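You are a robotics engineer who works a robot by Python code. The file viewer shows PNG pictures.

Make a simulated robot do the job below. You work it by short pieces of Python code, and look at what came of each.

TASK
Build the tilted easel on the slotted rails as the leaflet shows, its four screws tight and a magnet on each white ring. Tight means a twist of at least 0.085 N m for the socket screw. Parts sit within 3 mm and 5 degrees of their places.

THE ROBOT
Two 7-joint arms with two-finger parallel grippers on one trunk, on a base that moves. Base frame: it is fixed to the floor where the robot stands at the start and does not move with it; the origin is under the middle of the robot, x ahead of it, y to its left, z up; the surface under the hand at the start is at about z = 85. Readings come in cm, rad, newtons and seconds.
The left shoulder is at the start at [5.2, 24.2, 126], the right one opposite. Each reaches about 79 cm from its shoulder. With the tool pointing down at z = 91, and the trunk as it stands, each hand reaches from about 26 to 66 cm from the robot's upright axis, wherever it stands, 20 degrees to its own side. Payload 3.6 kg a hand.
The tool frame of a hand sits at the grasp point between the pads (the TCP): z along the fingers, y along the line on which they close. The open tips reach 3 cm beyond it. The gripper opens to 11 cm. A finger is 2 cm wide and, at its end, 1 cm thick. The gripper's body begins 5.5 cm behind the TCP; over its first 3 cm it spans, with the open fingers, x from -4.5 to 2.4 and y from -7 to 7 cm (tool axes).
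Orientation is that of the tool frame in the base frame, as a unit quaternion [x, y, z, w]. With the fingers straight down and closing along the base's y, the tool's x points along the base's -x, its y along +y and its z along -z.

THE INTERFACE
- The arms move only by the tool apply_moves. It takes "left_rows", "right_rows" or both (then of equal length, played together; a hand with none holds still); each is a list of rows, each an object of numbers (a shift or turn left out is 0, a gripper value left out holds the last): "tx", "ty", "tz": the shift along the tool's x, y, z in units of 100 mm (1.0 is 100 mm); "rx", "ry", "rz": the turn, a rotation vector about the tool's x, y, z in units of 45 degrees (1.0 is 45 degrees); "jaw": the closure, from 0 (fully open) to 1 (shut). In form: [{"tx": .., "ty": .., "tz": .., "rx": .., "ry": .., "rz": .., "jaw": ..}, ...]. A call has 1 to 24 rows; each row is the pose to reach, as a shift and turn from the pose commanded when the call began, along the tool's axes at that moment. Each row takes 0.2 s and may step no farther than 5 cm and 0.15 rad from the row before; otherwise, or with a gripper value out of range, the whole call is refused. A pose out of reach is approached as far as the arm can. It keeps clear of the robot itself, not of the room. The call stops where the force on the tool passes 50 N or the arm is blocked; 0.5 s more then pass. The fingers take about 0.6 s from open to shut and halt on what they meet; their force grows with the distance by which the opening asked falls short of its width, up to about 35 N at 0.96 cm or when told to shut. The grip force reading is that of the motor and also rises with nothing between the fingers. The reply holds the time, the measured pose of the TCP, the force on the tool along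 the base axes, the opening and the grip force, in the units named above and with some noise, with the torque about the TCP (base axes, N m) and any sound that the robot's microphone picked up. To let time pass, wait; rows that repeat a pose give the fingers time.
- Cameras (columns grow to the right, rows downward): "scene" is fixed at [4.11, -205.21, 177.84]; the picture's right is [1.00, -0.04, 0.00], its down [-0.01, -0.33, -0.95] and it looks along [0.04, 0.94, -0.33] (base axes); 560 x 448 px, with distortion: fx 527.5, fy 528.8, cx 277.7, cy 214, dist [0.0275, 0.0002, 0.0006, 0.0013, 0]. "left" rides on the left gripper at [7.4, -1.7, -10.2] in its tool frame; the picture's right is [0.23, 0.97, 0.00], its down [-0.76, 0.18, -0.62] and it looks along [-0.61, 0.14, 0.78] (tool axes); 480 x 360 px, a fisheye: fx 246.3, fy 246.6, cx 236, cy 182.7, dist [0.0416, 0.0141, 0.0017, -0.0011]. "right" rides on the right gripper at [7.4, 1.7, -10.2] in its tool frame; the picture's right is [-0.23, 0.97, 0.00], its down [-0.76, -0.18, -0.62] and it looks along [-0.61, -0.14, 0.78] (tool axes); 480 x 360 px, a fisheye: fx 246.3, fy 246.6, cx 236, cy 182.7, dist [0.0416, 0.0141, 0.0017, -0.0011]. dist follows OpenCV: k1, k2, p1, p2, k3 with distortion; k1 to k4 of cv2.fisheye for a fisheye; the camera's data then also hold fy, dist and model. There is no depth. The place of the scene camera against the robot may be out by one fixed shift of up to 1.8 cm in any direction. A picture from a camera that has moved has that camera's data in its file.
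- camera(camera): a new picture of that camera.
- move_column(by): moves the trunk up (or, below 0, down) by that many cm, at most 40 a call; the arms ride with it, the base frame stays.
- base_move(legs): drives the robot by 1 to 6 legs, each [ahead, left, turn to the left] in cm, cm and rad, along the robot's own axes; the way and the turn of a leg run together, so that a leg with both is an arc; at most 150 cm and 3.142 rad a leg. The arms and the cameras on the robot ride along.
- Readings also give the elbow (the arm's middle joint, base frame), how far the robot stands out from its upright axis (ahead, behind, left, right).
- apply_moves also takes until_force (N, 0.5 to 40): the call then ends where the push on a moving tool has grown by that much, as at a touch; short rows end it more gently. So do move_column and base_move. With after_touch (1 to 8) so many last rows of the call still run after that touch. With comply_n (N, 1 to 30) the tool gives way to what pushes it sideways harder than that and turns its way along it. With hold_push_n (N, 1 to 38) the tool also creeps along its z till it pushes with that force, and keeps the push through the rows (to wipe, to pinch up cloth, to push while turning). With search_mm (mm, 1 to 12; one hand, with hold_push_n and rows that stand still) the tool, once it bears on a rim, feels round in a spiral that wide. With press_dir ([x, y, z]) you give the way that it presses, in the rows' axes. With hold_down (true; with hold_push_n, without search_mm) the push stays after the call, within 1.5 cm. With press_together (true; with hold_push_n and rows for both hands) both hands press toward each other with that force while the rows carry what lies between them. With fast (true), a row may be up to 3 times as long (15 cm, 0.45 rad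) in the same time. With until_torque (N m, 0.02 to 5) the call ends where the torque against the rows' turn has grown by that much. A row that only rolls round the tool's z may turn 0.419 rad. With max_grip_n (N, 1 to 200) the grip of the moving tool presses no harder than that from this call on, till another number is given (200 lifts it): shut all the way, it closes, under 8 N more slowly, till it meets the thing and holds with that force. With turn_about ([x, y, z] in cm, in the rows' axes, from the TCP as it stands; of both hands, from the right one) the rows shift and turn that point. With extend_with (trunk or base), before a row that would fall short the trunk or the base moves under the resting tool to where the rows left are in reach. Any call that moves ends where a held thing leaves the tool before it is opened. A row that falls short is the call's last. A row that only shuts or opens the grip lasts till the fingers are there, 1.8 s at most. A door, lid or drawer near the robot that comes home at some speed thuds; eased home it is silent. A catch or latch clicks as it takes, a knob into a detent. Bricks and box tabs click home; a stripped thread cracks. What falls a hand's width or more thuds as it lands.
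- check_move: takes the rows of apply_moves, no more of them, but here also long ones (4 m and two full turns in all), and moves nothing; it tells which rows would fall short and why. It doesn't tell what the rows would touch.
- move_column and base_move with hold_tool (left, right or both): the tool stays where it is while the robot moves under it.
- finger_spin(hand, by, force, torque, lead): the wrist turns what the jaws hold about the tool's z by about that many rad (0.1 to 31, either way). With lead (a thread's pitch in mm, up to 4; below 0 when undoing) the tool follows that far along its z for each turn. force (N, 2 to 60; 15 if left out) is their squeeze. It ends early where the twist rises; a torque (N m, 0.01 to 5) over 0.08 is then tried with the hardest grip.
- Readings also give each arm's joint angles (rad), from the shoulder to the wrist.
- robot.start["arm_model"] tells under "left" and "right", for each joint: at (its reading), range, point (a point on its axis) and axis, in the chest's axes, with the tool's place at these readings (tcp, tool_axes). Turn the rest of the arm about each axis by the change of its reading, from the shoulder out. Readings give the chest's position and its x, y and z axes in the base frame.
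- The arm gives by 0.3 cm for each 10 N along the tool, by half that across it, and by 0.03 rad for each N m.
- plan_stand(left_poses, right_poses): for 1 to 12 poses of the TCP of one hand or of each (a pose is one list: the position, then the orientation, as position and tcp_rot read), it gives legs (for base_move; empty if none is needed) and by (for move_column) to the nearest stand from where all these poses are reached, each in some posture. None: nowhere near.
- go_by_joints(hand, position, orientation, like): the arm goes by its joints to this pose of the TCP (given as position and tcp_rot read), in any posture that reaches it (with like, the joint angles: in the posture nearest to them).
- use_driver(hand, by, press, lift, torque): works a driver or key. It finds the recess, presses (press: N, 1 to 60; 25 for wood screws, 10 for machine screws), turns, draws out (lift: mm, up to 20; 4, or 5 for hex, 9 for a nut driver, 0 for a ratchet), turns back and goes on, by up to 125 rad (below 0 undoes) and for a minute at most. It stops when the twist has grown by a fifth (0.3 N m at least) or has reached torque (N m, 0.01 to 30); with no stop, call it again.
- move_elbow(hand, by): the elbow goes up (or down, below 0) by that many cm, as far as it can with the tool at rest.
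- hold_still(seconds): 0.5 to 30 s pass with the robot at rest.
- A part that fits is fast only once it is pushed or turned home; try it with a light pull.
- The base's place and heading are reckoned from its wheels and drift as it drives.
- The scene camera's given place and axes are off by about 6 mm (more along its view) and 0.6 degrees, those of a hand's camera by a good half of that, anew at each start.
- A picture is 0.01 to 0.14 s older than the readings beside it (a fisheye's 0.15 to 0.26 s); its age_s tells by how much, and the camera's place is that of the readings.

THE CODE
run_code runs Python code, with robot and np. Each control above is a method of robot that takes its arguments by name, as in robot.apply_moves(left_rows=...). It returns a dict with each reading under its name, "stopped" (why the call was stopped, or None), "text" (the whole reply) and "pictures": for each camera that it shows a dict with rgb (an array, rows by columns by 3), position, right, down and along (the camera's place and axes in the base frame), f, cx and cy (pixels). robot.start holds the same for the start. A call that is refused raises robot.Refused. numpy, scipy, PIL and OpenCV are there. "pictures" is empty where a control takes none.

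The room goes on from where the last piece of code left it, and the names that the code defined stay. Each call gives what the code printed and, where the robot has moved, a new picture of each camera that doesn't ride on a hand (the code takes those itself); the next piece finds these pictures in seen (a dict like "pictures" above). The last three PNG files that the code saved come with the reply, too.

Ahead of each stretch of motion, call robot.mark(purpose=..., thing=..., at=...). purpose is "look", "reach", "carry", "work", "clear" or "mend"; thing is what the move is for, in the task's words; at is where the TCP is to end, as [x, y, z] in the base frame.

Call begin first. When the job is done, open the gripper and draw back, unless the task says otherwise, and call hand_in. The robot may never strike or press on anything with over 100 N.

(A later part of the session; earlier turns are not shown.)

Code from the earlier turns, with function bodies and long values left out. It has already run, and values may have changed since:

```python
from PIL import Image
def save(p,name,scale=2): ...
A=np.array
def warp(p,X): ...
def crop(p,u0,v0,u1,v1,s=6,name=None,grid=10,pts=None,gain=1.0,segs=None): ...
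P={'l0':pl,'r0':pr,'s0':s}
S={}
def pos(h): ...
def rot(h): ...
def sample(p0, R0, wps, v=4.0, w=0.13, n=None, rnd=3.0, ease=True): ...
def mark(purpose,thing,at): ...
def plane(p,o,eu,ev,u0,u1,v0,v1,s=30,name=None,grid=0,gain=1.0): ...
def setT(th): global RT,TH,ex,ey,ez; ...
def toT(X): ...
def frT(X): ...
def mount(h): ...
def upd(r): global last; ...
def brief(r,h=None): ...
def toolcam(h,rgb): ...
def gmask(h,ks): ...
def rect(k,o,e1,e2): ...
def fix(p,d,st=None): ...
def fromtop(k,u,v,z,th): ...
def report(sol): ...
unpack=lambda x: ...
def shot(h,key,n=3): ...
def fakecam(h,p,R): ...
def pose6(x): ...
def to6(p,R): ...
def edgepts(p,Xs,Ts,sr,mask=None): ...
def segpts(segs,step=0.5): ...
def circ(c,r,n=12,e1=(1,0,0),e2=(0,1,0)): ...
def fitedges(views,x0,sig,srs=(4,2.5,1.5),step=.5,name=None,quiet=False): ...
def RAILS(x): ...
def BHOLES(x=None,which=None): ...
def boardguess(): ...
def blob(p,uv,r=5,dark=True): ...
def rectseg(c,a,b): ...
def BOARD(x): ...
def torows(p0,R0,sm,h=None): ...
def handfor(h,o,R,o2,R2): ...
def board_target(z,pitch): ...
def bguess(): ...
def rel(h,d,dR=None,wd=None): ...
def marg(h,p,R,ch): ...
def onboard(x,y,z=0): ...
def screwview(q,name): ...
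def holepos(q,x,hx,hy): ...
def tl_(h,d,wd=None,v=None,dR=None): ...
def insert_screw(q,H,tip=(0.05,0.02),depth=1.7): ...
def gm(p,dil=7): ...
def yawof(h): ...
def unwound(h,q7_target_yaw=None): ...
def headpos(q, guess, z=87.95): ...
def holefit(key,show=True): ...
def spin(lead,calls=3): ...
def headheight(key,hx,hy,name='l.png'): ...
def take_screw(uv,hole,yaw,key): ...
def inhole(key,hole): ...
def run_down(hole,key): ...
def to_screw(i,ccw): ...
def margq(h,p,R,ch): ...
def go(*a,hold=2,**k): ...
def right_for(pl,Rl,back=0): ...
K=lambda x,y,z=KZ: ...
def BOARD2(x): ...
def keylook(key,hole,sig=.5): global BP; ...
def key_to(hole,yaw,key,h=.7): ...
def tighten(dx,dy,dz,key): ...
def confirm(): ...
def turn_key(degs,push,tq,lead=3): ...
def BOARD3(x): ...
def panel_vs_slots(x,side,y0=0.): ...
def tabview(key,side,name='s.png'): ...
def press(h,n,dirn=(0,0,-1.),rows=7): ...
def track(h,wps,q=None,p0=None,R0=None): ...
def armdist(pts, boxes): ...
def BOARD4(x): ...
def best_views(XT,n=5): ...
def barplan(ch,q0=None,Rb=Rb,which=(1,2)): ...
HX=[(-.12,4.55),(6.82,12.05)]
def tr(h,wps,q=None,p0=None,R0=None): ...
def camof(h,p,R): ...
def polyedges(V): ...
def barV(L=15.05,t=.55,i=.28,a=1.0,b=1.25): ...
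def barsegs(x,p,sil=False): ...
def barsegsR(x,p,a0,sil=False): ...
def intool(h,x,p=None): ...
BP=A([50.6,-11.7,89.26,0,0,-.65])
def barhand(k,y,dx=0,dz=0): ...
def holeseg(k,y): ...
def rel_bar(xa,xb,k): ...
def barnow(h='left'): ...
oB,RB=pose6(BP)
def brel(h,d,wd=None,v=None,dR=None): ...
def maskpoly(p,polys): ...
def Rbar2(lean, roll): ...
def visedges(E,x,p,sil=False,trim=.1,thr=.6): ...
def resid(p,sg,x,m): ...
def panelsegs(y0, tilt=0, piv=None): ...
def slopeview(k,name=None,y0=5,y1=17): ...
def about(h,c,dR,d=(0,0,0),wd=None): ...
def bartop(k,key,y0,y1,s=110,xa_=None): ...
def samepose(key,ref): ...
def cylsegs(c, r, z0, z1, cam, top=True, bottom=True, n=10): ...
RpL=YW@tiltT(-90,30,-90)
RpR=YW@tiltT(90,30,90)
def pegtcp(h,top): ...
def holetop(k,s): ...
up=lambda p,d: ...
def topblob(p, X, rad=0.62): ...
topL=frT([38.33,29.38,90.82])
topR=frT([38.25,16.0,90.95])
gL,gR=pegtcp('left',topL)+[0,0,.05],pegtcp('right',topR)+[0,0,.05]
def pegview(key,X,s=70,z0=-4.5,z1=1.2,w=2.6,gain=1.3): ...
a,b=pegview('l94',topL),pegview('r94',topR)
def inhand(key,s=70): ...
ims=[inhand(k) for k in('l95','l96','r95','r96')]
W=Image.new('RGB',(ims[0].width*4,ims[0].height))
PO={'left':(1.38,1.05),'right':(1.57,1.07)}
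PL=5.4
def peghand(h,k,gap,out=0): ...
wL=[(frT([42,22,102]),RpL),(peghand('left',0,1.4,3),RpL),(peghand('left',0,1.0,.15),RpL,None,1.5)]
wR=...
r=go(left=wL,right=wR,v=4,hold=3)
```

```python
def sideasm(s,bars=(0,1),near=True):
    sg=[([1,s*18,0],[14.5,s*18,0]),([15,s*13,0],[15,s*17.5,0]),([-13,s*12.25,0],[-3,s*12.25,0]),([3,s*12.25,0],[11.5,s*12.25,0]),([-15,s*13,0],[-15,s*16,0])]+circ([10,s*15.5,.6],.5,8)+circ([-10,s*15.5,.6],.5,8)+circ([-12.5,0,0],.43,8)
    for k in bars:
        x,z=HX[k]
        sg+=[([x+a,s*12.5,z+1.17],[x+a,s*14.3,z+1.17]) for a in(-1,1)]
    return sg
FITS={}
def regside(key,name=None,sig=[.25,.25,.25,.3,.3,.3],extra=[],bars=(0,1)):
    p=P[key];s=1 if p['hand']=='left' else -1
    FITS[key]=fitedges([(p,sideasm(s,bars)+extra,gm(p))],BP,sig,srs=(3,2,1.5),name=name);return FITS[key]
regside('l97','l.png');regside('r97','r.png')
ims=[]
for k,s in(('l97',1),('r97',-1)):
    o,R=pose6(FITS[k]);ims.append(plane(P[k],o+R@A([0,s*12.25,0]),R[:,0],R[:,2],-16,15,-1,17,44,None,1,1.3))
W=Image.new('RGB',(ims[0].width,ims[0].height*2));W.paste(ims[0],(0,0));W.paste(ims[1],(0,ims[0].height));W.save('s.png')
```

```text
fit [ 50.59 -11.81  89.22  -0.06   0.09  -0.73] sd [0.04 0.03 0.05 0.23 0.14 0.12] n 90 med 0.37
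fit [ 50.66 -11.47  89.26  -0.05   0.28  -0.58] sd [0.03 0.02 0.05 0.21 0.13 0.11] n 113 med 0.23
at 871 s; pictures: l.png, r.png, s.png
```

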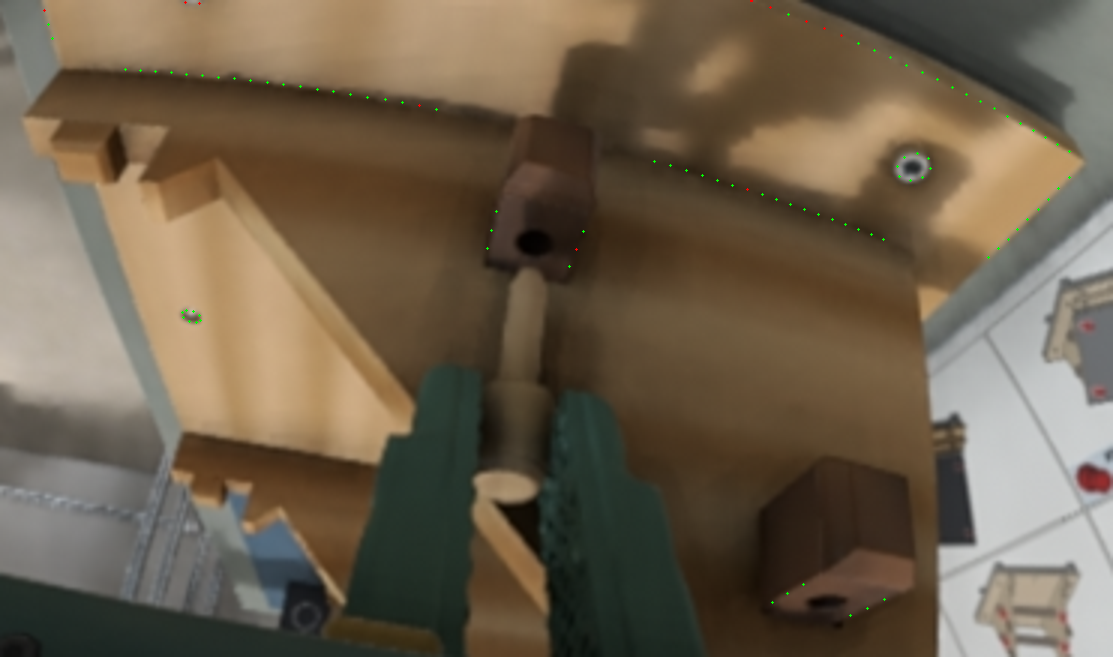

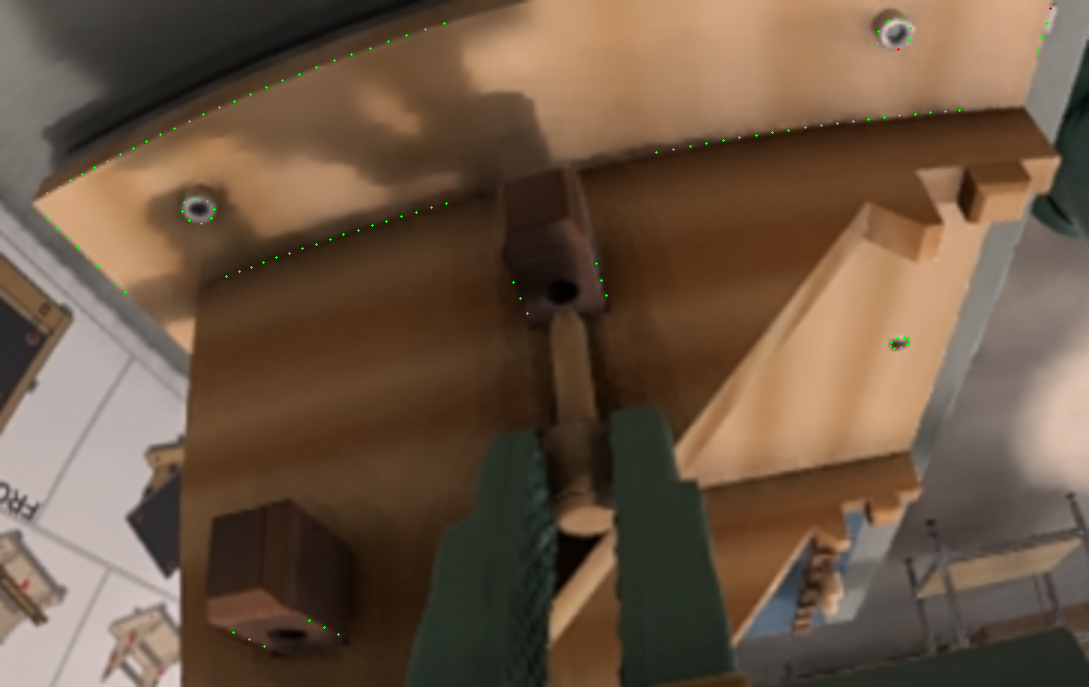

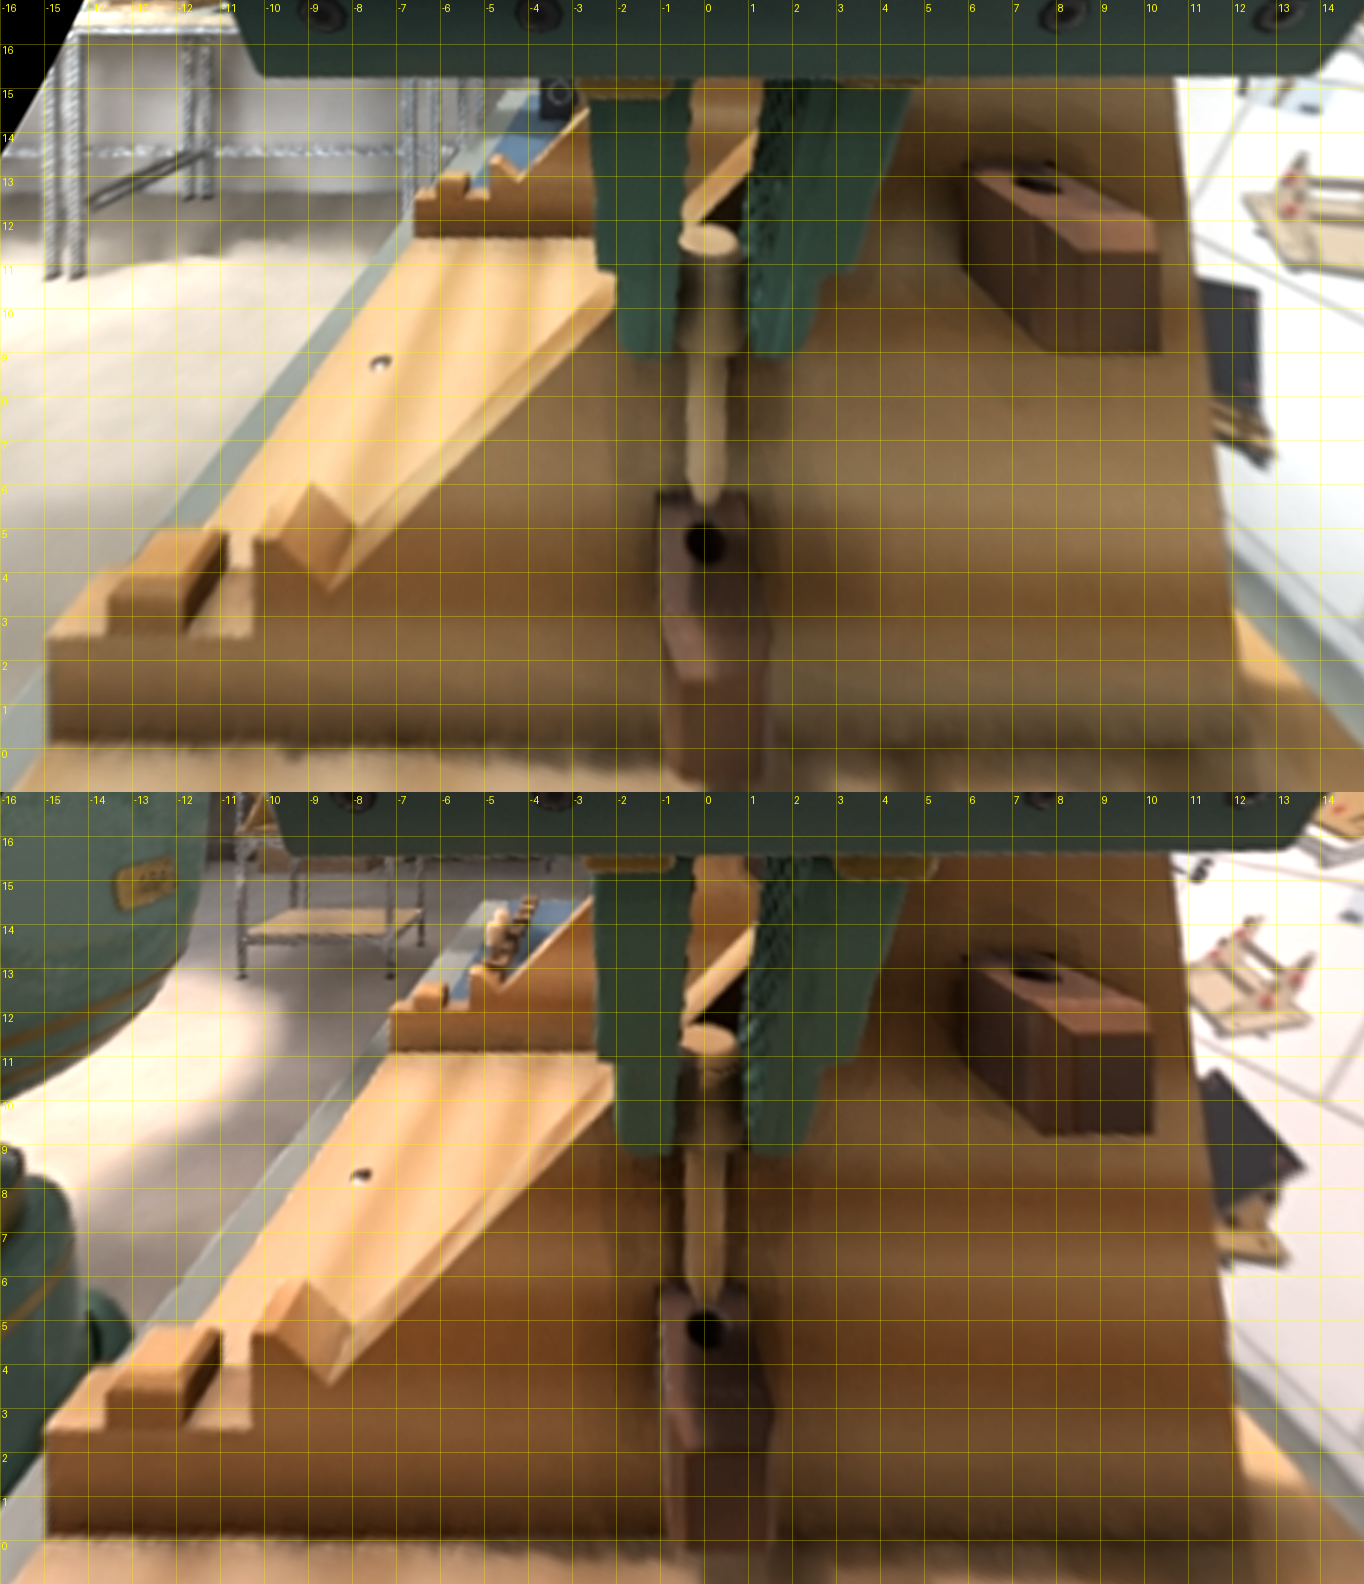

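```python
PROF=lambda s:[([-15,s*12.25,.3],[-15,s*12.25,2.3]),([-14.8,s*12.25,2.5],[-13.8,s*12.25,2.5]),([-11.6,s*12.25,2.5],[-10.5,s*12.25,2.5]),([-10.3,s*12.25,2.7],[-10.3,s*12.25,4.5]),([-8.2,s*12.25,3.9],[-3,s*12.25,9.1]),([12.1,s*12.25,1.8],[10.65,s*12.25,15])]
def darkblob(p,X,e1,e2,r=.44):
    X=A(X,float).copy()
    for it in range(4):
        g=np.linspace(-.9,.9,55);G=X+g[None,:,None]*e1+g[:,None,None]*e2;im=warp(p,G).astype(float).sum(2)
        rr=np.hypot(g[None],g[:,None]);lo=np.percentile(im[rr<.3],40);hi=np.percentile(im[(rr>.58)&(rr<.72)],35)
        w=np.clip(((hi+lo)/2-im)/(.4*(hi-lo)+1e-6)+.5,0,1)*(rr<.68)
        X=X+e1*(w*g[None]).sum()/w.sum()+e2*(w*g[:,None]).sum()/w.sum()
    return X
def pegtip_tool(key,h):
    # lateral place of the shaft near its tip, from its outline in the plane through the peg
    p=P[key];out,dn=PO[h];top=A([-out*.866+dn*.5,0,out*.5+dn*.866]);e=A([.5,0,.866])
    ys=np.linspace(-1,1,161);res=[]
    for L in(3.0,3.6,4.2,4.7):
        G=p['tp']+(top+e*L+ys[None,:,None]*A([0,1.,0])+np.linspace(-.15,.15,5)[:,None,None]*e)@p['tR'].T
        im=warp(p,G).astype(float).mean(0);g=np.linalg.norm(im[8:]-im[:-8],axis=1);yy=ys[4:-4]
        a=yy[np.argmax(g*(yy<-.12)*(yy>-.7))];b=yy[np.argmax(g*(yy>.12)*(yy<.7))];res.append(((a+b)/2,b-a))
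    res=A(res);return top+e*PL+A([0,np.median(res[:,0]),0]),res
def pegoff(key,k,name=None):
    p=P[key];h=p['hand'];s=1 if h=='left' else -1
    x=regside(key,extra=PROF(s));o,R=pose6(x)
    H=darkblob(p,o+R@A([HX[k][0],s*13.18,HX[k][1]+1.17]),R[:,0],R[:,1]);Hb=R.T@(H-o)
    t,res=pegtip_tool(key,h);Tb=R.T@(p['tp']+p['tR']@t-o)
    print(h,'hole',np.round(Hb,2),'tip',np.round(Tb,2),'move',np.round(Hb-Tb,2),'shaft',np.round(res.T,2).tolist())
    im=plane(p,H,R[:,0],R[:,1]*-s,-1.8,1.8,-2.2,2.5,110,name,.5,2);return Hb-Tb,im
dL,a=pegoff('l97',0);dR_,b=pegoff('r97',0)
W=Image.new('RGB',(a.width*2,a.height));W.paste(a,(0,0));W.paste(b,(a.width,0));W.save('s.png')
```

```text
fit [ 50.65 -11.81  89.23  -0.13   0.11  -0.65] sd [0.03 0.02 0.04 0.18 0.12 0.1 ] n 139 med 0.33
left hole [-0.12 13.29  5.72] tip [-0.13 13.33  6.73] move [ 0.01 -0.05 -1.01] shaft [[0.04, 0.02, 0.01, 0.02], [0.81, 0.81, 0.8, 0.81]]
fit [ 50.7  -11.47  89.29   0.1    0.28  -0.62] sd [0.03 0.02 0.04 0.17 0.12 0.1 ] n 162 med 0.29
right hole [ -0.12 -13.32   5.72] tip [ -0.19 -13.45   6.61] move [ 0.06  0.13 -0.89] shaft [[-0.06, -0.06, -0.05, -0.04], [0.82, 0.82, 0.82, 0.84]]
at 871 s; pictures: s.png
```

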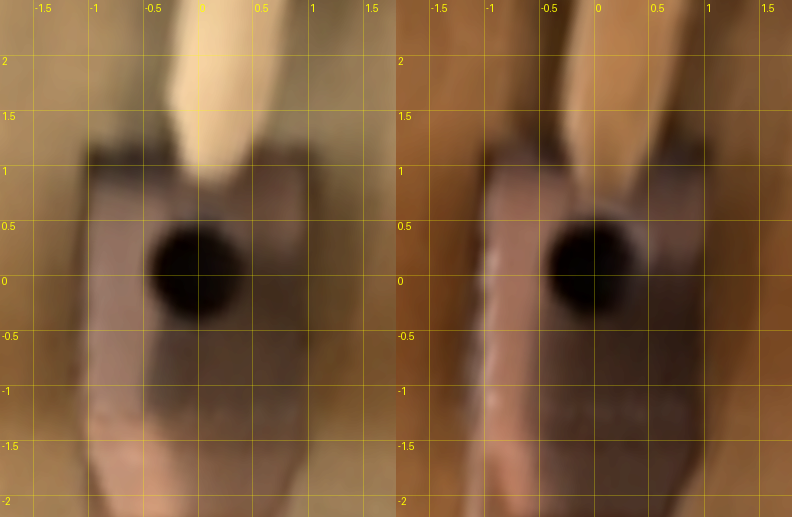

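```python
z0=pos('left')[2]
r=go(left=[brel('left',[dL[0],dL[1],-.6],None,.4),brel('left',[dL[0],dL[1],-1.6],None,.3),brel('left',[dL[0],dL[1],-4.6],None,.5)],until_force=5,ease=False,hold=1)
print('down',z0-pos('left')[2])
shot('left','l98',3);crop(P['l98'],180,70,300,200,6,'l.png',gain=1.5)
```

```text
t=873.3 stop=None
 l T[50.7   2.94 98.01] z=[-0.009 -0.503 -0.864] y=[ 1.    -0.013 -0.003] F=[0.1 0.8 3.5] M=[ 0.01 -0.02  0.02] w=1.44 g=34.6 q=[ 0.81  0.15 -0.75  1.58  1.67 -1.99 -0.09] 
  err left [0.01 0.04 0.24] 0.1 deg
down 4.363570078427259
at 873 s; pictures: scene, l.png
```

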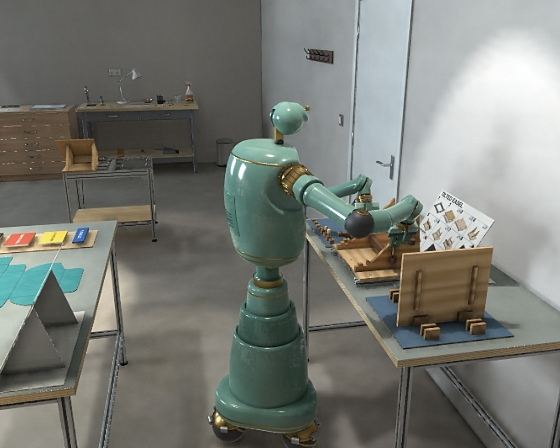

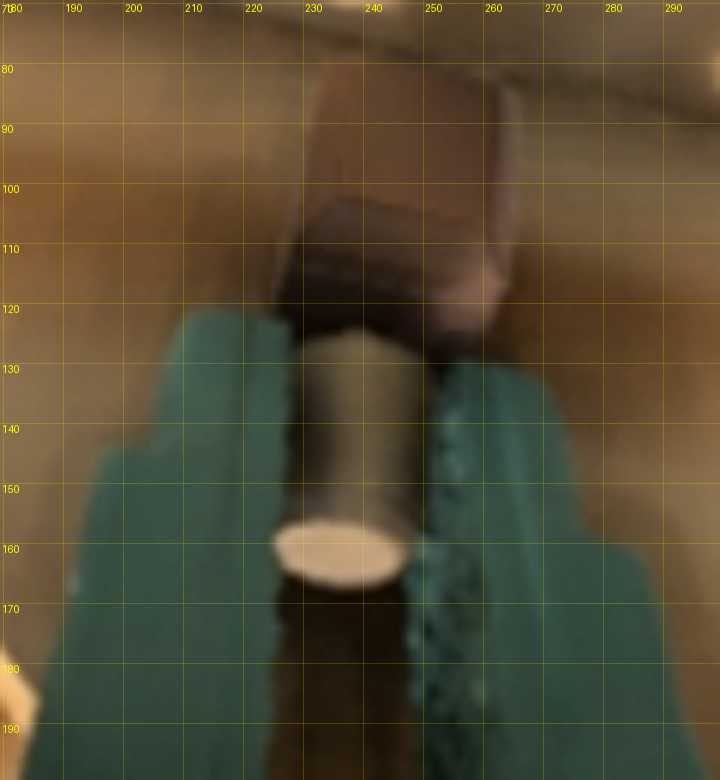

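```python
r=go(left=[brel('left',[0,0,.15],2.7)],hold=1,ease=False,quiet=True)
z0=pos('right')[2];d=dR_
mark('carry','peg',pos('right')-[0,0,4.3])
r=go(right=[brel('right',[d[0],d[1],-.5],None,.3),brel('right',[d[0],d[1],-1.5],None,.3),brel('right',[d[0],d[1],-4.5],None,.5)],until_force=5,ease=False,hold=1)
print('down',z0-pos('right')[2])
shot('left','l99',3);shot('right','r99',3)
W=Image.new('RGB',(1440,840));W.paste(crop(P['l99'],180,70,300,210,6,gain=1.5),(0,0));W.paste(crop(P['r99'],175,80,295,220,6,gain=1.5),(720,0));W.save('l.png')
```

```text
t=875.9 stop=stopped in row 7 (right hand): the force on the tool changed by as much as was asked; the commanded pose now lies on the row's line, as far along as the tool got
 r T[ 50.33 -26.62 101.24] z=[ 0.011  0.5   -0.866] y=[-1.     0.012 -0.006] F=[1.1 0.1 0.1] M=[-0.01  0.    0.  ] w=1.45 g=35.0 q=[ 0.89  1.24 -0.93  1.86  2.18 -1.46 -0.58] stopped in row 7 (right hand): the force on the tool changed by as much as was asked; the commanded pose now lies on the row's line, as far along as the tool got
  err right [-0.   -0.08  3.38] 0.3 deg
down 1.1178745381623827
at 876 s; pictures: scene, l.png
```

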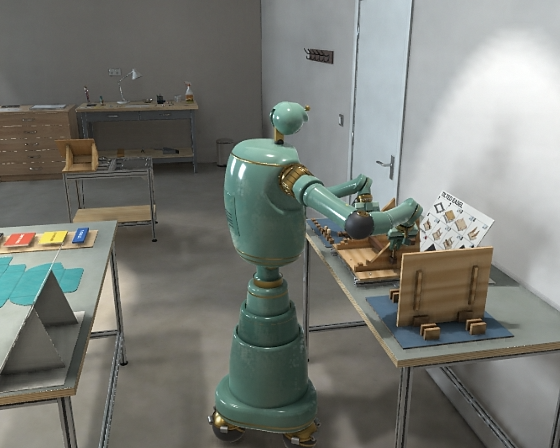

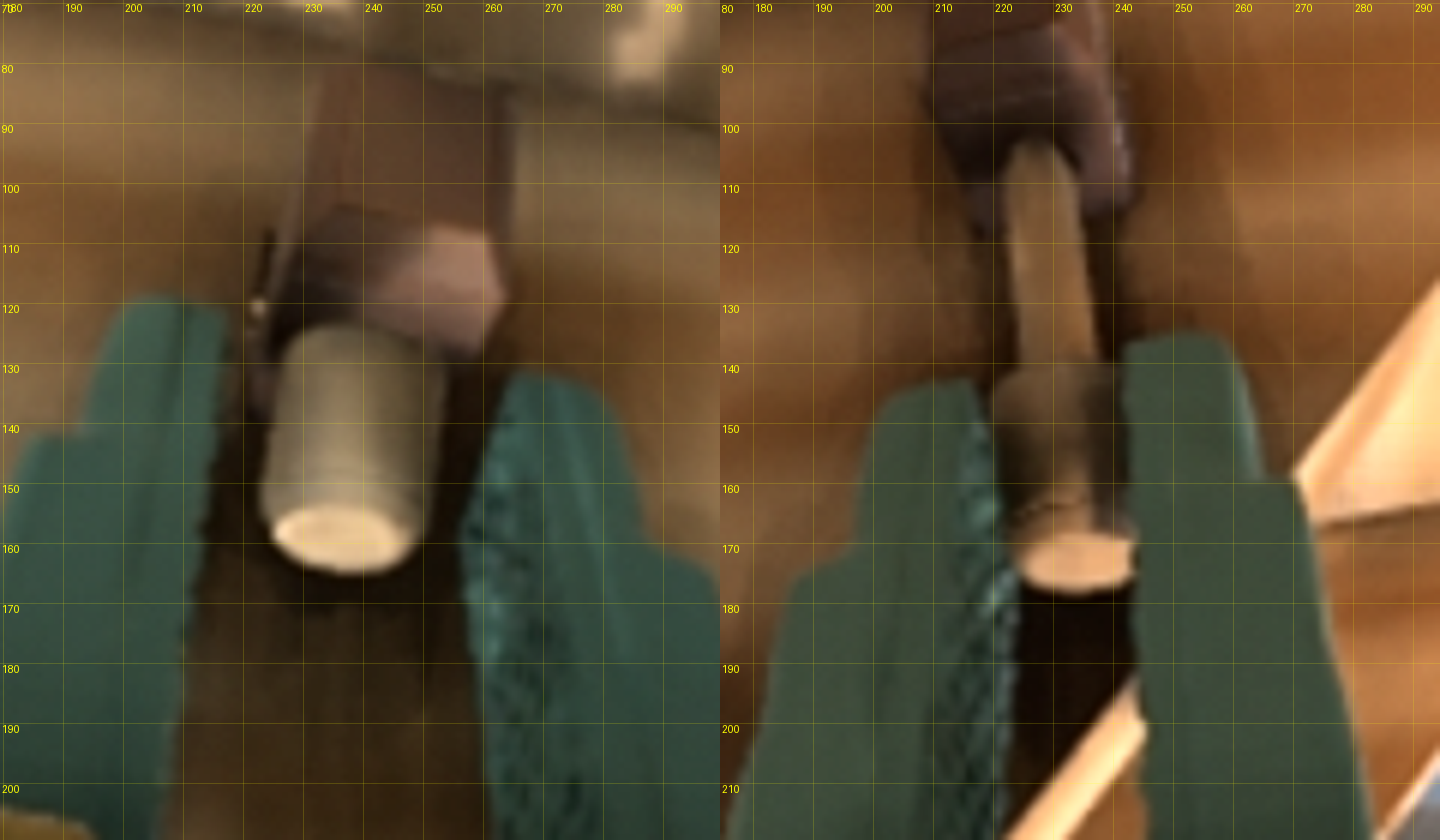

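```python
def pegoff2(key,Hb):
    p=P[key];h=p['hand'];s=1 if h=='left' else -1
    x=regside(key,extra=PROF(s));o,R=pose6(x);t,res=pegtip_tool(key,h);Tb=R.T@(p['tp']+p['tR']@t-o)
    print(h,'tip',np.round(Tb,2),'move',np.round(Hb-Tb,2),np.round(res.T,2).tolist())
    return Hb-Tb,plane(p,o+R@Hb,R[:,0],R[:,1]*-s,-1.8,1.8,-2.2,2.5,150,None,.5,2.3)
shot('right','r99',6)
d,im=pegoff2('r99',A([-.12,-13.32,5.72]));im.save('s.png')
r=upd(robot.hold_still(seconds=.5));print(S['right_mean force'],S['right_torque'])
```

```text
fit [ 50.68 -11.68  89.19   0.     0.21  -0.74] sd [0.03 0.02 0.04 0.18 0.12 0.11] n 160 med 0.34
right tip [ -0.08 -13.37   5.58] move [-0.04  0.05  0.14] [[-0.06, -0.06, -0.06, -0.05], [0.81, 0.82, 0.82, 0.82]]
[-0.14, -0.44, 1.54] [0.03, 0.0, 0.03]
at 876 s; pictures: scene, s.png
```

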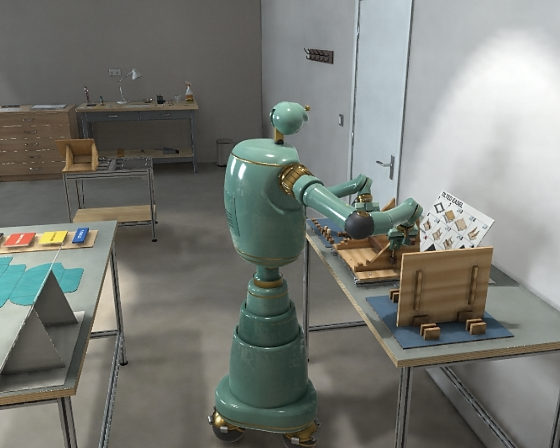

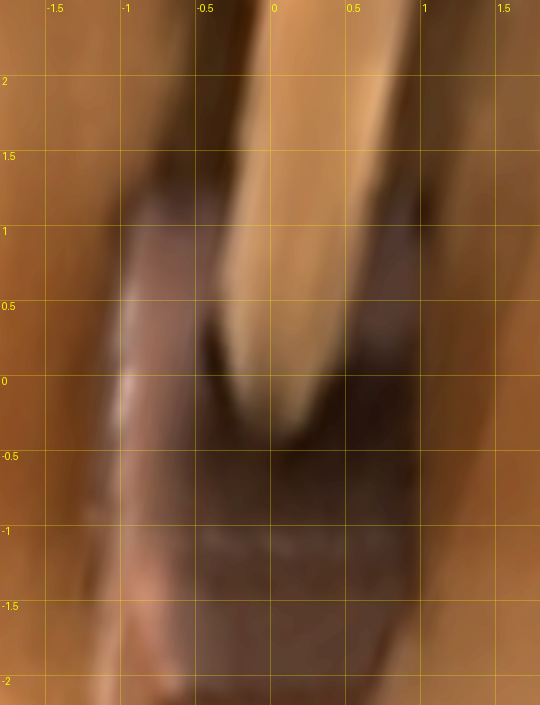

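```python
z0=pos('right')[2]
r=go(right=[brel('right',[0,.1,.12],None,.15),brel('right',[-.02,.27,.1],None,.15),brel('right',[-.02,.27,-.7],None,.3),brel('right',[-.02,.27,-3.6],None,.5)],until_force=5.5,ease=False,hold=1)
print('down',z0-pos('right')[2])
shot('right','r100',3);crop(P['r100'],175,80,295,220,6,'r.png',gain=1.6)
```

```text
t=879.3 stop=stopped in row 12 (right hand): the force on the tool changed by as much as was asked; the commanded pose now lies on the row's line, as far along as the tool got
 r T[ 50.46 -26.33  97.85] z=[ 0.011  0.501 -0.866] y=[-1.     0.012 -0.006] F=[0.5 0.1 0.9] M=[ 0.01  0.03 -0.02] w=1.45 g=35.1 q=[ 0.83  1.21 -0.94  1.82  2.11 -1.39 -0.64] stopped in row 12 (right hand): the force on the tool changed by as much as was asked; the commanded pose now lies on the row's line, as far along as the tool got
  err right [0.15 0.03 0.22] 0.0 deg
down 3.3808737156048068
at 879 s; pictures: scene, r.png
```

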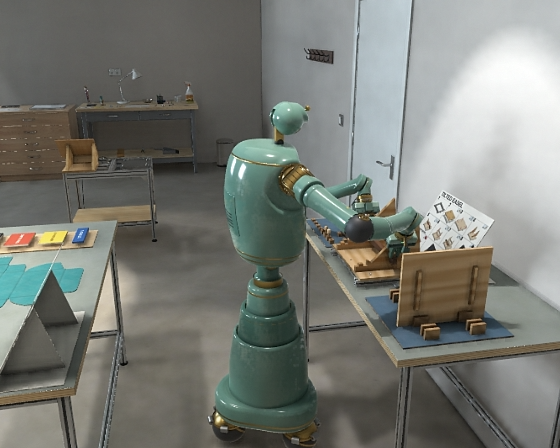

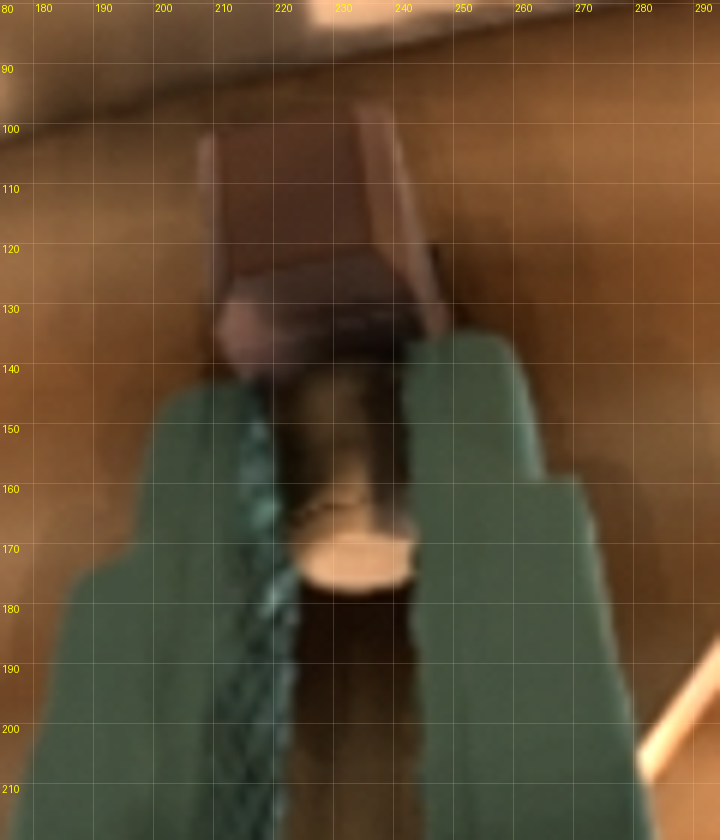

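```python
topL=frT([38.42,24.93,90.87]);topR=frT([38.42,20.5,90.92])
preL=pegtcp('left',topL)+RB@A([0,1.2,3.2]);preR=pegtcp('right',topR)+RB@A([0,-1.2,3.2])
mark('clear','peg',pos('right')+[0,0,3])
r=go(right=[brel('right',[0,0,.1],2.7)],hold=1,ease=False,quiet=True)
wL=[brel('left',[0,1.2,2.2],2.7,1.5),(frT([47,9,101]),RpL,2.7),(frT([40,24,98]),RpL,2.7),(preL,RpL,2.7,2)]
wR=[brel('right',[0,-1.2,2.2],2.7,1.5),(frT([43,-27,102]),RpR,2.7),(frT([39.5,-20,102]),RpR),(frT([38.5,8,100.5]),RpR),(preR,RpR,2.7,3)]
n=22
sL=sample(pos('left'),rot('left'),wL+[(pegtcp('left',topL),RpL)],n=n,v=8,ease=False);sR=sample(pos('right'),rot('right'),wR+[(pegtcp('right',topR),RpR)],n=n,v=8,ease=False)
print(robot.check_move(left_rows=torows(pos('left'),rot('left'),sL),right_rows=torows(pos('right'),rot('right'),sR))['text'])
```

```text
every row is in reach
at 880 s; pictures: scene
```

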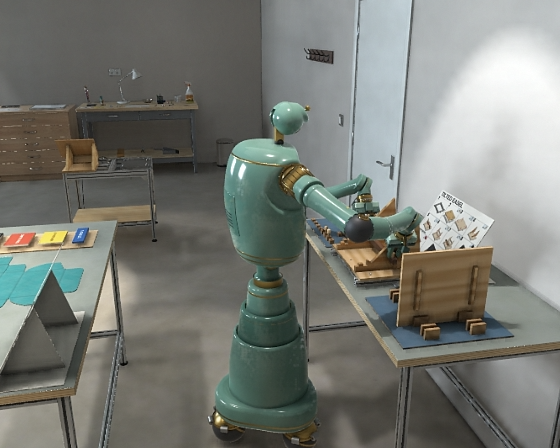

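```python
mark('reach','peg',pegtcp('left',topL))
r=go(left=wL,right=wR,v=4.5,hold=3)
shot('left','l101',4);shot('right','r101',4)
def peghead(key,X):
    # place of an upright peg's head from its outline and top, with the height of its top as given
    p=P[key];s=1 if p['hand']=='left' else -1
    return plane(p,X,RB[:,0],ez,-2.2,2.2,-6.5,1.2,80,None,.5,1.3)
a,b=peghead('l101',topL),peghead('r101',topR)
W=Image.new('RGB',(a.width*4,a.height));W.paste(a,(0,0));W.paste(b,(a.width,0));W.paste(peghead('l93',frT([38.33,29.38,90.82])),(a.width*2,0));W.paste(peghead('r93',frT([38.35,16.0,90.95])),(a.width*3,0));W.save('s.png')
```

```text
t=883.9 stop=None
 l T[38.44 27.68 95.04] z=[-0.009 -0.503 -0.864] y=[ 1.    -0.014 -0.002] F=[-0.1  0.2 -0.1] M=[-0.    0.03  0.01] w=2.65 g=0.1 q=[ 0.27  0.83 -0.3   2.04  1.98 -1.94 -0.43]
 r T[38.19 17.87 95.2 ] z=[ 0.006  0.5   -0.866] y=[-1.     0.007 -0.003] F=[-0.3 -0.2  0.3] M=[ 0.    0.01 -0.01] w=2.64 g=0.0 q=[ 0.96  0.07 -1.35  1.73  1.31 -1.51  0.48] 
  err left [-0.01  0.   -0.13] 0.3 deg
  err right [-0.2   0.12 -0.02] 0.3 deg
at 884 s; pictures: scene, s.png
```

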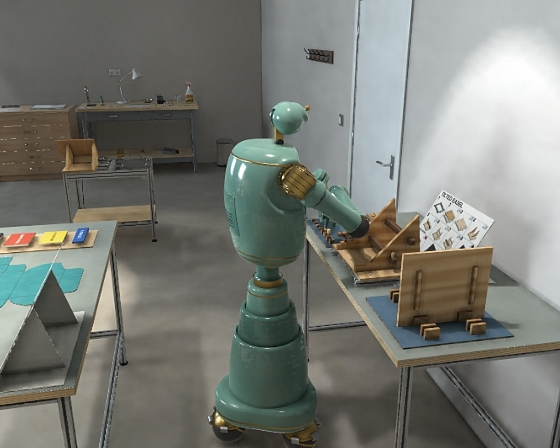

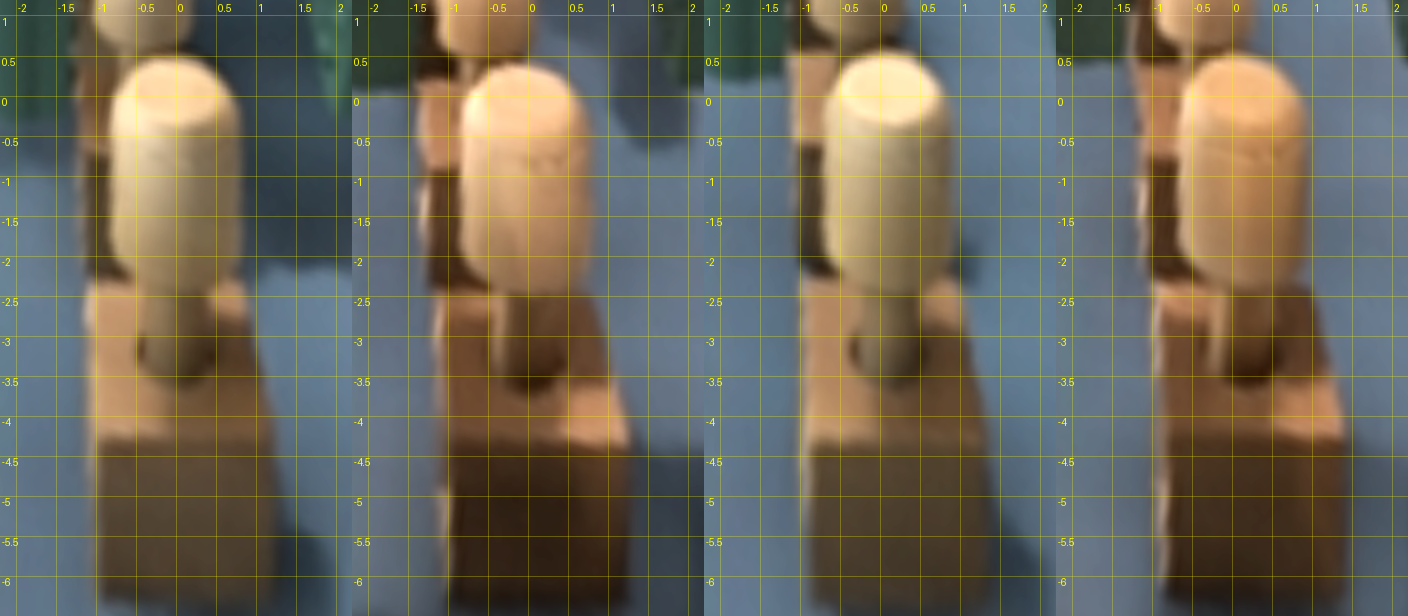

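```python
gL=frT([38.41,24.93,90.92])+RB@A([0,1.58,1.08]);gR=frT([38.35,20.5,90.89])+RB@A([0,-1.55,1.1])
r=go(left=[(gL+RB@A([0,.4,1.2]),RpL,2.4,1.5),(gL,RpL,2.2,.7)],right=[(gR+RB@A([0,-.4,1.2]),RpR,2.4,1.5),(gR,RpR,2.2,.7)],hold=2,ease=False)
r=upd(robot.apply_moves(left_rows=[dict(jaw=1.)],right_rows=[dict(jaw=1.)]));brief(r)
shot('left','l102',4);shot('right','r102',4)
ims=[inhand(k) for k in('l95','l102','r95','r102')]
W=Image.new('RGB',(ims[0].width*4,ims[0].height))
for i,im in enumerate(ims): W.paste(im,(im.width*i,0))
W.save('s.png')
```

```text
t=885.2 stop=None
 l T[38.39 26.41 91.99] z=[-0.007 -0.496 -0.868] y=[ 1.    -0.012 -0.001] F=[ 0.3 -0.1 -0.1] M=[-0.02 -0.02 -0.01] w=2.24 g=0.1 q=[ 0.23  0.74 -0.31  2.    1.88 -1.93 -0.47]
 r T[38.47 18.86 92.01] z=[ 0.007  0.501 -0.865] y=[-1.     0.014 -0.   ] F=[-0.2  0.2 -0.6] M=[-0.   -0.01  0.  ] w=2.22 g=0.1 q=[ 0.91  0.04 -1.37  1.63  1.24 -1.43  0.41] 
  err left [-0.04 -0.1  -0.01] 0.3 deg
  err right [ 0.14 -0.09  0.02] 0.2 deg
t=885.8 stop=None
 l T[38.51 26.57 91.88] z=[-0.008 -0.498 -0.867] y=[ 1.    -0.012 -0.002] F=[ 0.8 -0.6  0.8] M=[ 0.01 -0.01  0.03] w=1.44 g=35.8 q=[ 0.23  0.74 -0.31  2.    1.88 -1.93 -0.47]
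 r T[38.5  18.87 91.98] z=[ 0.007  0.501 -0.865] y=[-1.     0.014  0.   ] F=[-0.5 -0.3  1.3] M=[0.01 0.02 0.  ] w=1.45 g=35.1 q=[ 0.91  0.04 -1.37  1.63  1.24 -1.43  0.41]
at 886 s; pictures: scene, s.png
```

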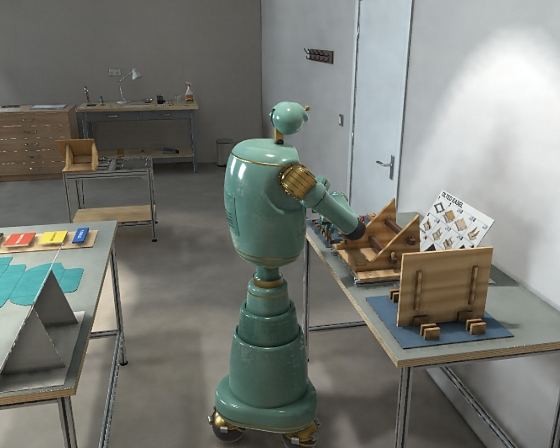

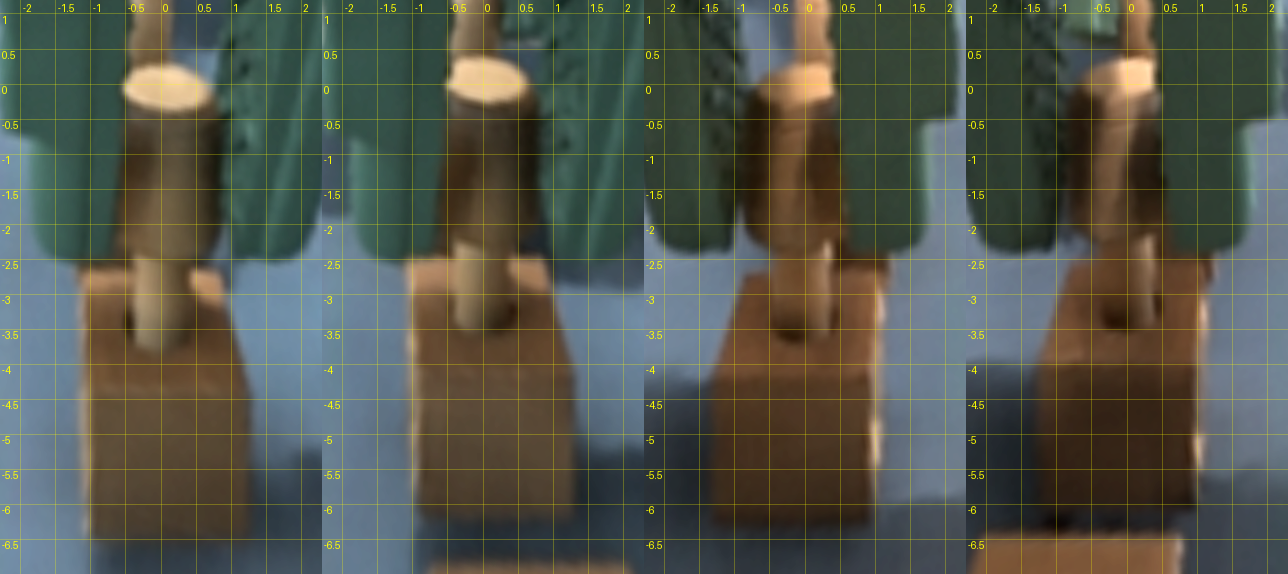

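```python
PO={'left':(1.6,1.1),'right':(1.6,.93)}
def holetop(k,s): return oB+RB@A([HX[k][0],s*13.3,HX[k][1]+1.18])
mark('carry','peg',peghand('left',1,-3.4))
r=go(left=[brel('left',[0,0,2.8],None,1.0),brel('left',[0,0,5.5],None,2.5)],right=[brel('right',[0,0,2.8],None,1.0),brel('right',[0,-.3,5.5],None,2.5)],hold=0,ease=False,quiet=True)
wL=[(frT([42,27,103]),RpL),(frT([53,14,109.5]),RpL),(peghand('left',1,1.2,3),RpL),(peghand('left',1,.7,.1),RpL,None,1.5)]
wR=[(frT([39,11,103.5]),RpR),(frT([40.5,-22,105]),RpR),(frT([45,-28.5,107]),RpR),(peghand('right',1,1.2,1.8),RpR),(peghand('right',1,.7,.1),RpR,None,1.5)]
r=go(left=wL,right=wR,v=4,hold=3)
shot('left','l103',6);shot('right','r103',6);save(P['l103'],'l.png');save(P['r103'],'r.png')
```

```text
t=891.7 stop=None
 l T[ 57.73   3.19 110.04] z=[ 0.002 -0.505 -0.863] y=[ 1.    -0.007  0.006] F=[-0.  -0.2 -0.4] M=[0.   0.02 0.  ] w=1.44 g=34.4 q=[ 1.19  0.09 -0.77  1.3   1.93 -2.08 -0.04]
 r T[ 57.49 -26.85 109.59] z=[ 0.007  0.5   -0.866] y=[-1.     0.015  0.001] F=[-0.4  0.1  0. ] M=[-0.01 -0.02  0.01] w=1.45 g=35.5 q=[ 1.12  1.04 -0.83  1.58  2.36 -1.89 -0.39] 
  err left [ 0.14 -0.03  0.35] 0.5 deg
  err right [ 0.24 -0.07  0.07] 0.2 deg
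at 892 s; pictures: scene, l.png, r.png
```

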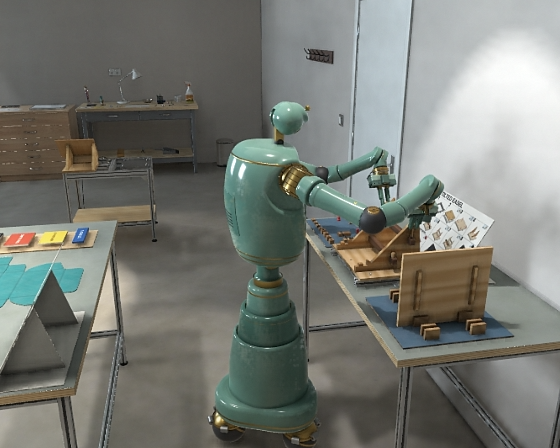

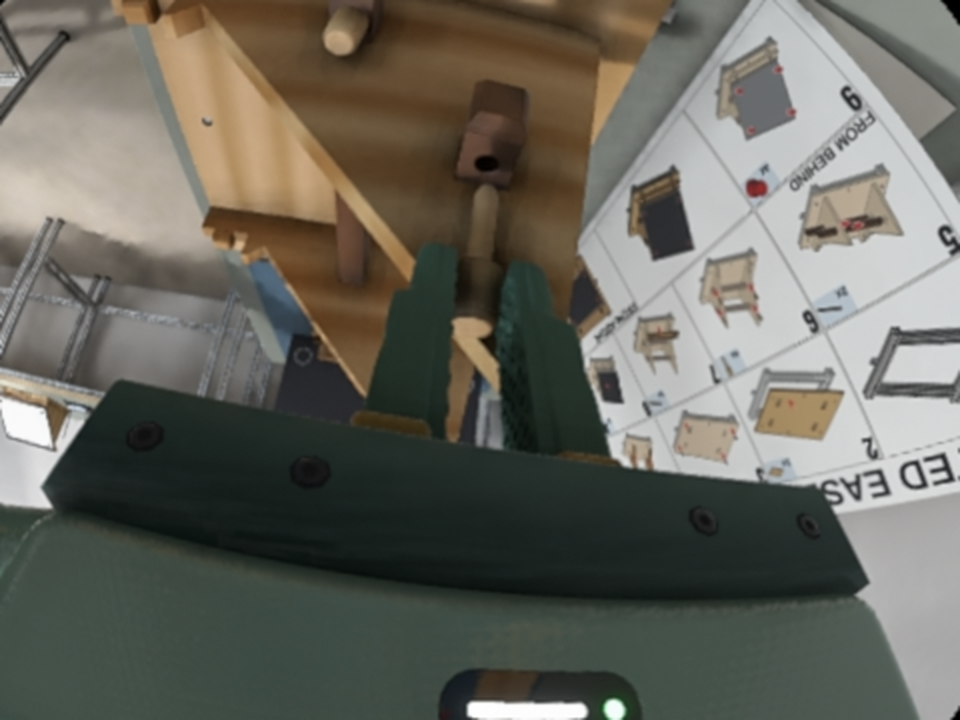

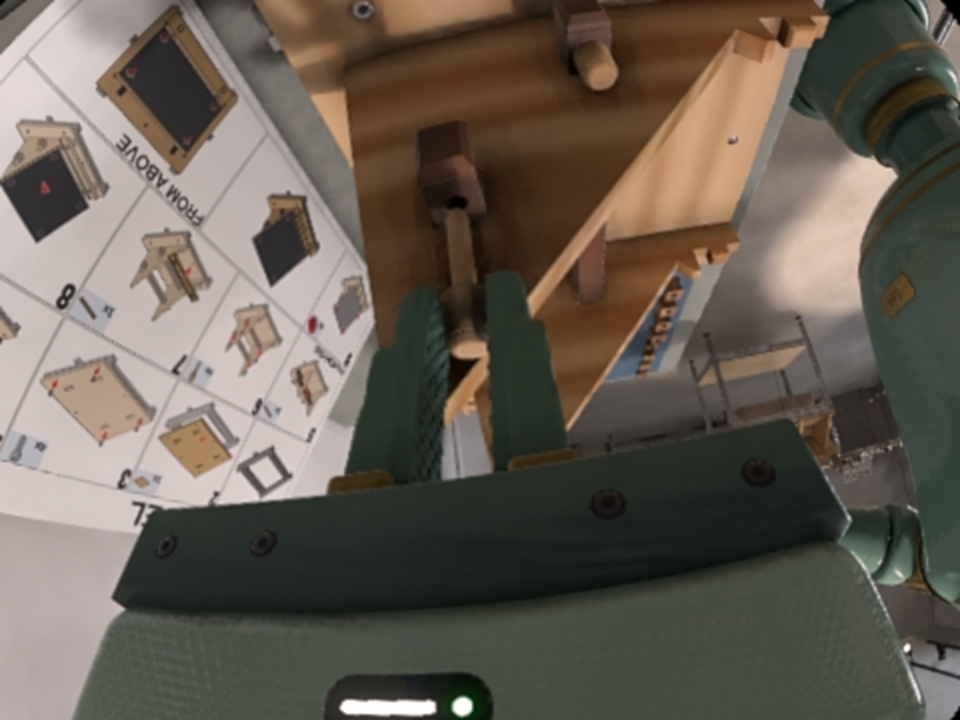

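```python
def upasm(s):
    x,z=HX[1]
    return PROF(s)[3:]+[([-8.2,s*12.25,3.9],[2,s*12.25,14.1]),([3,s*12.25,0],[11.5,s*12.25,0]),([15,s*9,0],[15,s*16,0]),([-15,-9,0],[-15,9,0]),([-14,-s*10.75,0],[-6,-s*10.75,0]),([-7,-s*10.75,5.1],[-1,-s*10.75,11.1])]+circ([-12.5,0,0],.43,8)+circ([10,s*15.5,.6],.5,8)+[([x+a,s*12.5,z+1.17],[x+a,s*14.3,z+1.17]) for a in(-1,1)]+[([x-.9,s*12.25,z+1.28],[x-.55,s*12.25,z+1.28]),([x+.55,s*12.25,z+1.28],[x+.9,s*12.25,z+1.28])][:0]
def pegoffU(key,name=None,Hb=None):
    p=P[key];h=p['hand'];s=1 if h=='left' else -1;k=1
    x=fitedges([(p,upasm(s),gm(p))],BP,[.25,.25,.25,.3,.3,.3],srs=(3,2,1.5),name=name);o,R=pose6(x);FITS[key]=x
    if Hb is None:
        H=darkblob(p,o+R@A([HX[k][0],s*13.3,HX[k][1]+1.17]),R[:,0],R[:,1]);Hb=R.T@(H-o)
    t,res=pegtip_tool(key,h);Tb=R.T@(p['tp']+p['tR']@t-o)
    print(h,'hole',np.round(Hb,2),'tip',np.round(Tb,2),'move',np.round(Hb-Tb,2),'shaft',np.round(res.T,2).tolist())
    im=plane(p,o+R@Hb,R[:,0],R[:,1]*-s,-1.8,1.8,-2.2,2.5,130,None,.5,2);return Hb-Tb,im,Hb
dL,a,HL=pegoffU('l103','l.png');dR_,b,HR=pegoffU('r103','r.png')
W=Image.new('RGB',(a.width*2,a.height));W.paste(a,(0,0));W.paste(b,(a.width,0));W.save('s.png')
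```

```text
fit [ 50.59 -11.71  89.27  -0.05   0.28  -0.67] sd [0.02 0.04 0.03 0.1  0.09 0.1 ] n 173 med 0.16
left hole [ 6.9  13.24 13.22] tip [ 6.96 13.34 14.33] move [-0.06 -0.1  -1.11] shaft [[0.03, 0.03, -0.01, -0.01], [0.76, 0.76, 0.79, 0.81]]
fit [ 50.84 -11.66  89.32  -0.08   0.26  -0.83] sd [0.02 0.03 0.03 0.11 0.09 0.1 ] n 189 med 0.23
right hole [  6.89 -13.27  13.22] tip [  6.84 -13.5   13.94] move [ 0.06  0.23 -0.72] shaft [[-0.05, -0.04, -0.02, -0.02], [0.82, 0.8, 0.84, 0.83]]
at 892 s; pictures: l.png, r.png, s.png
```

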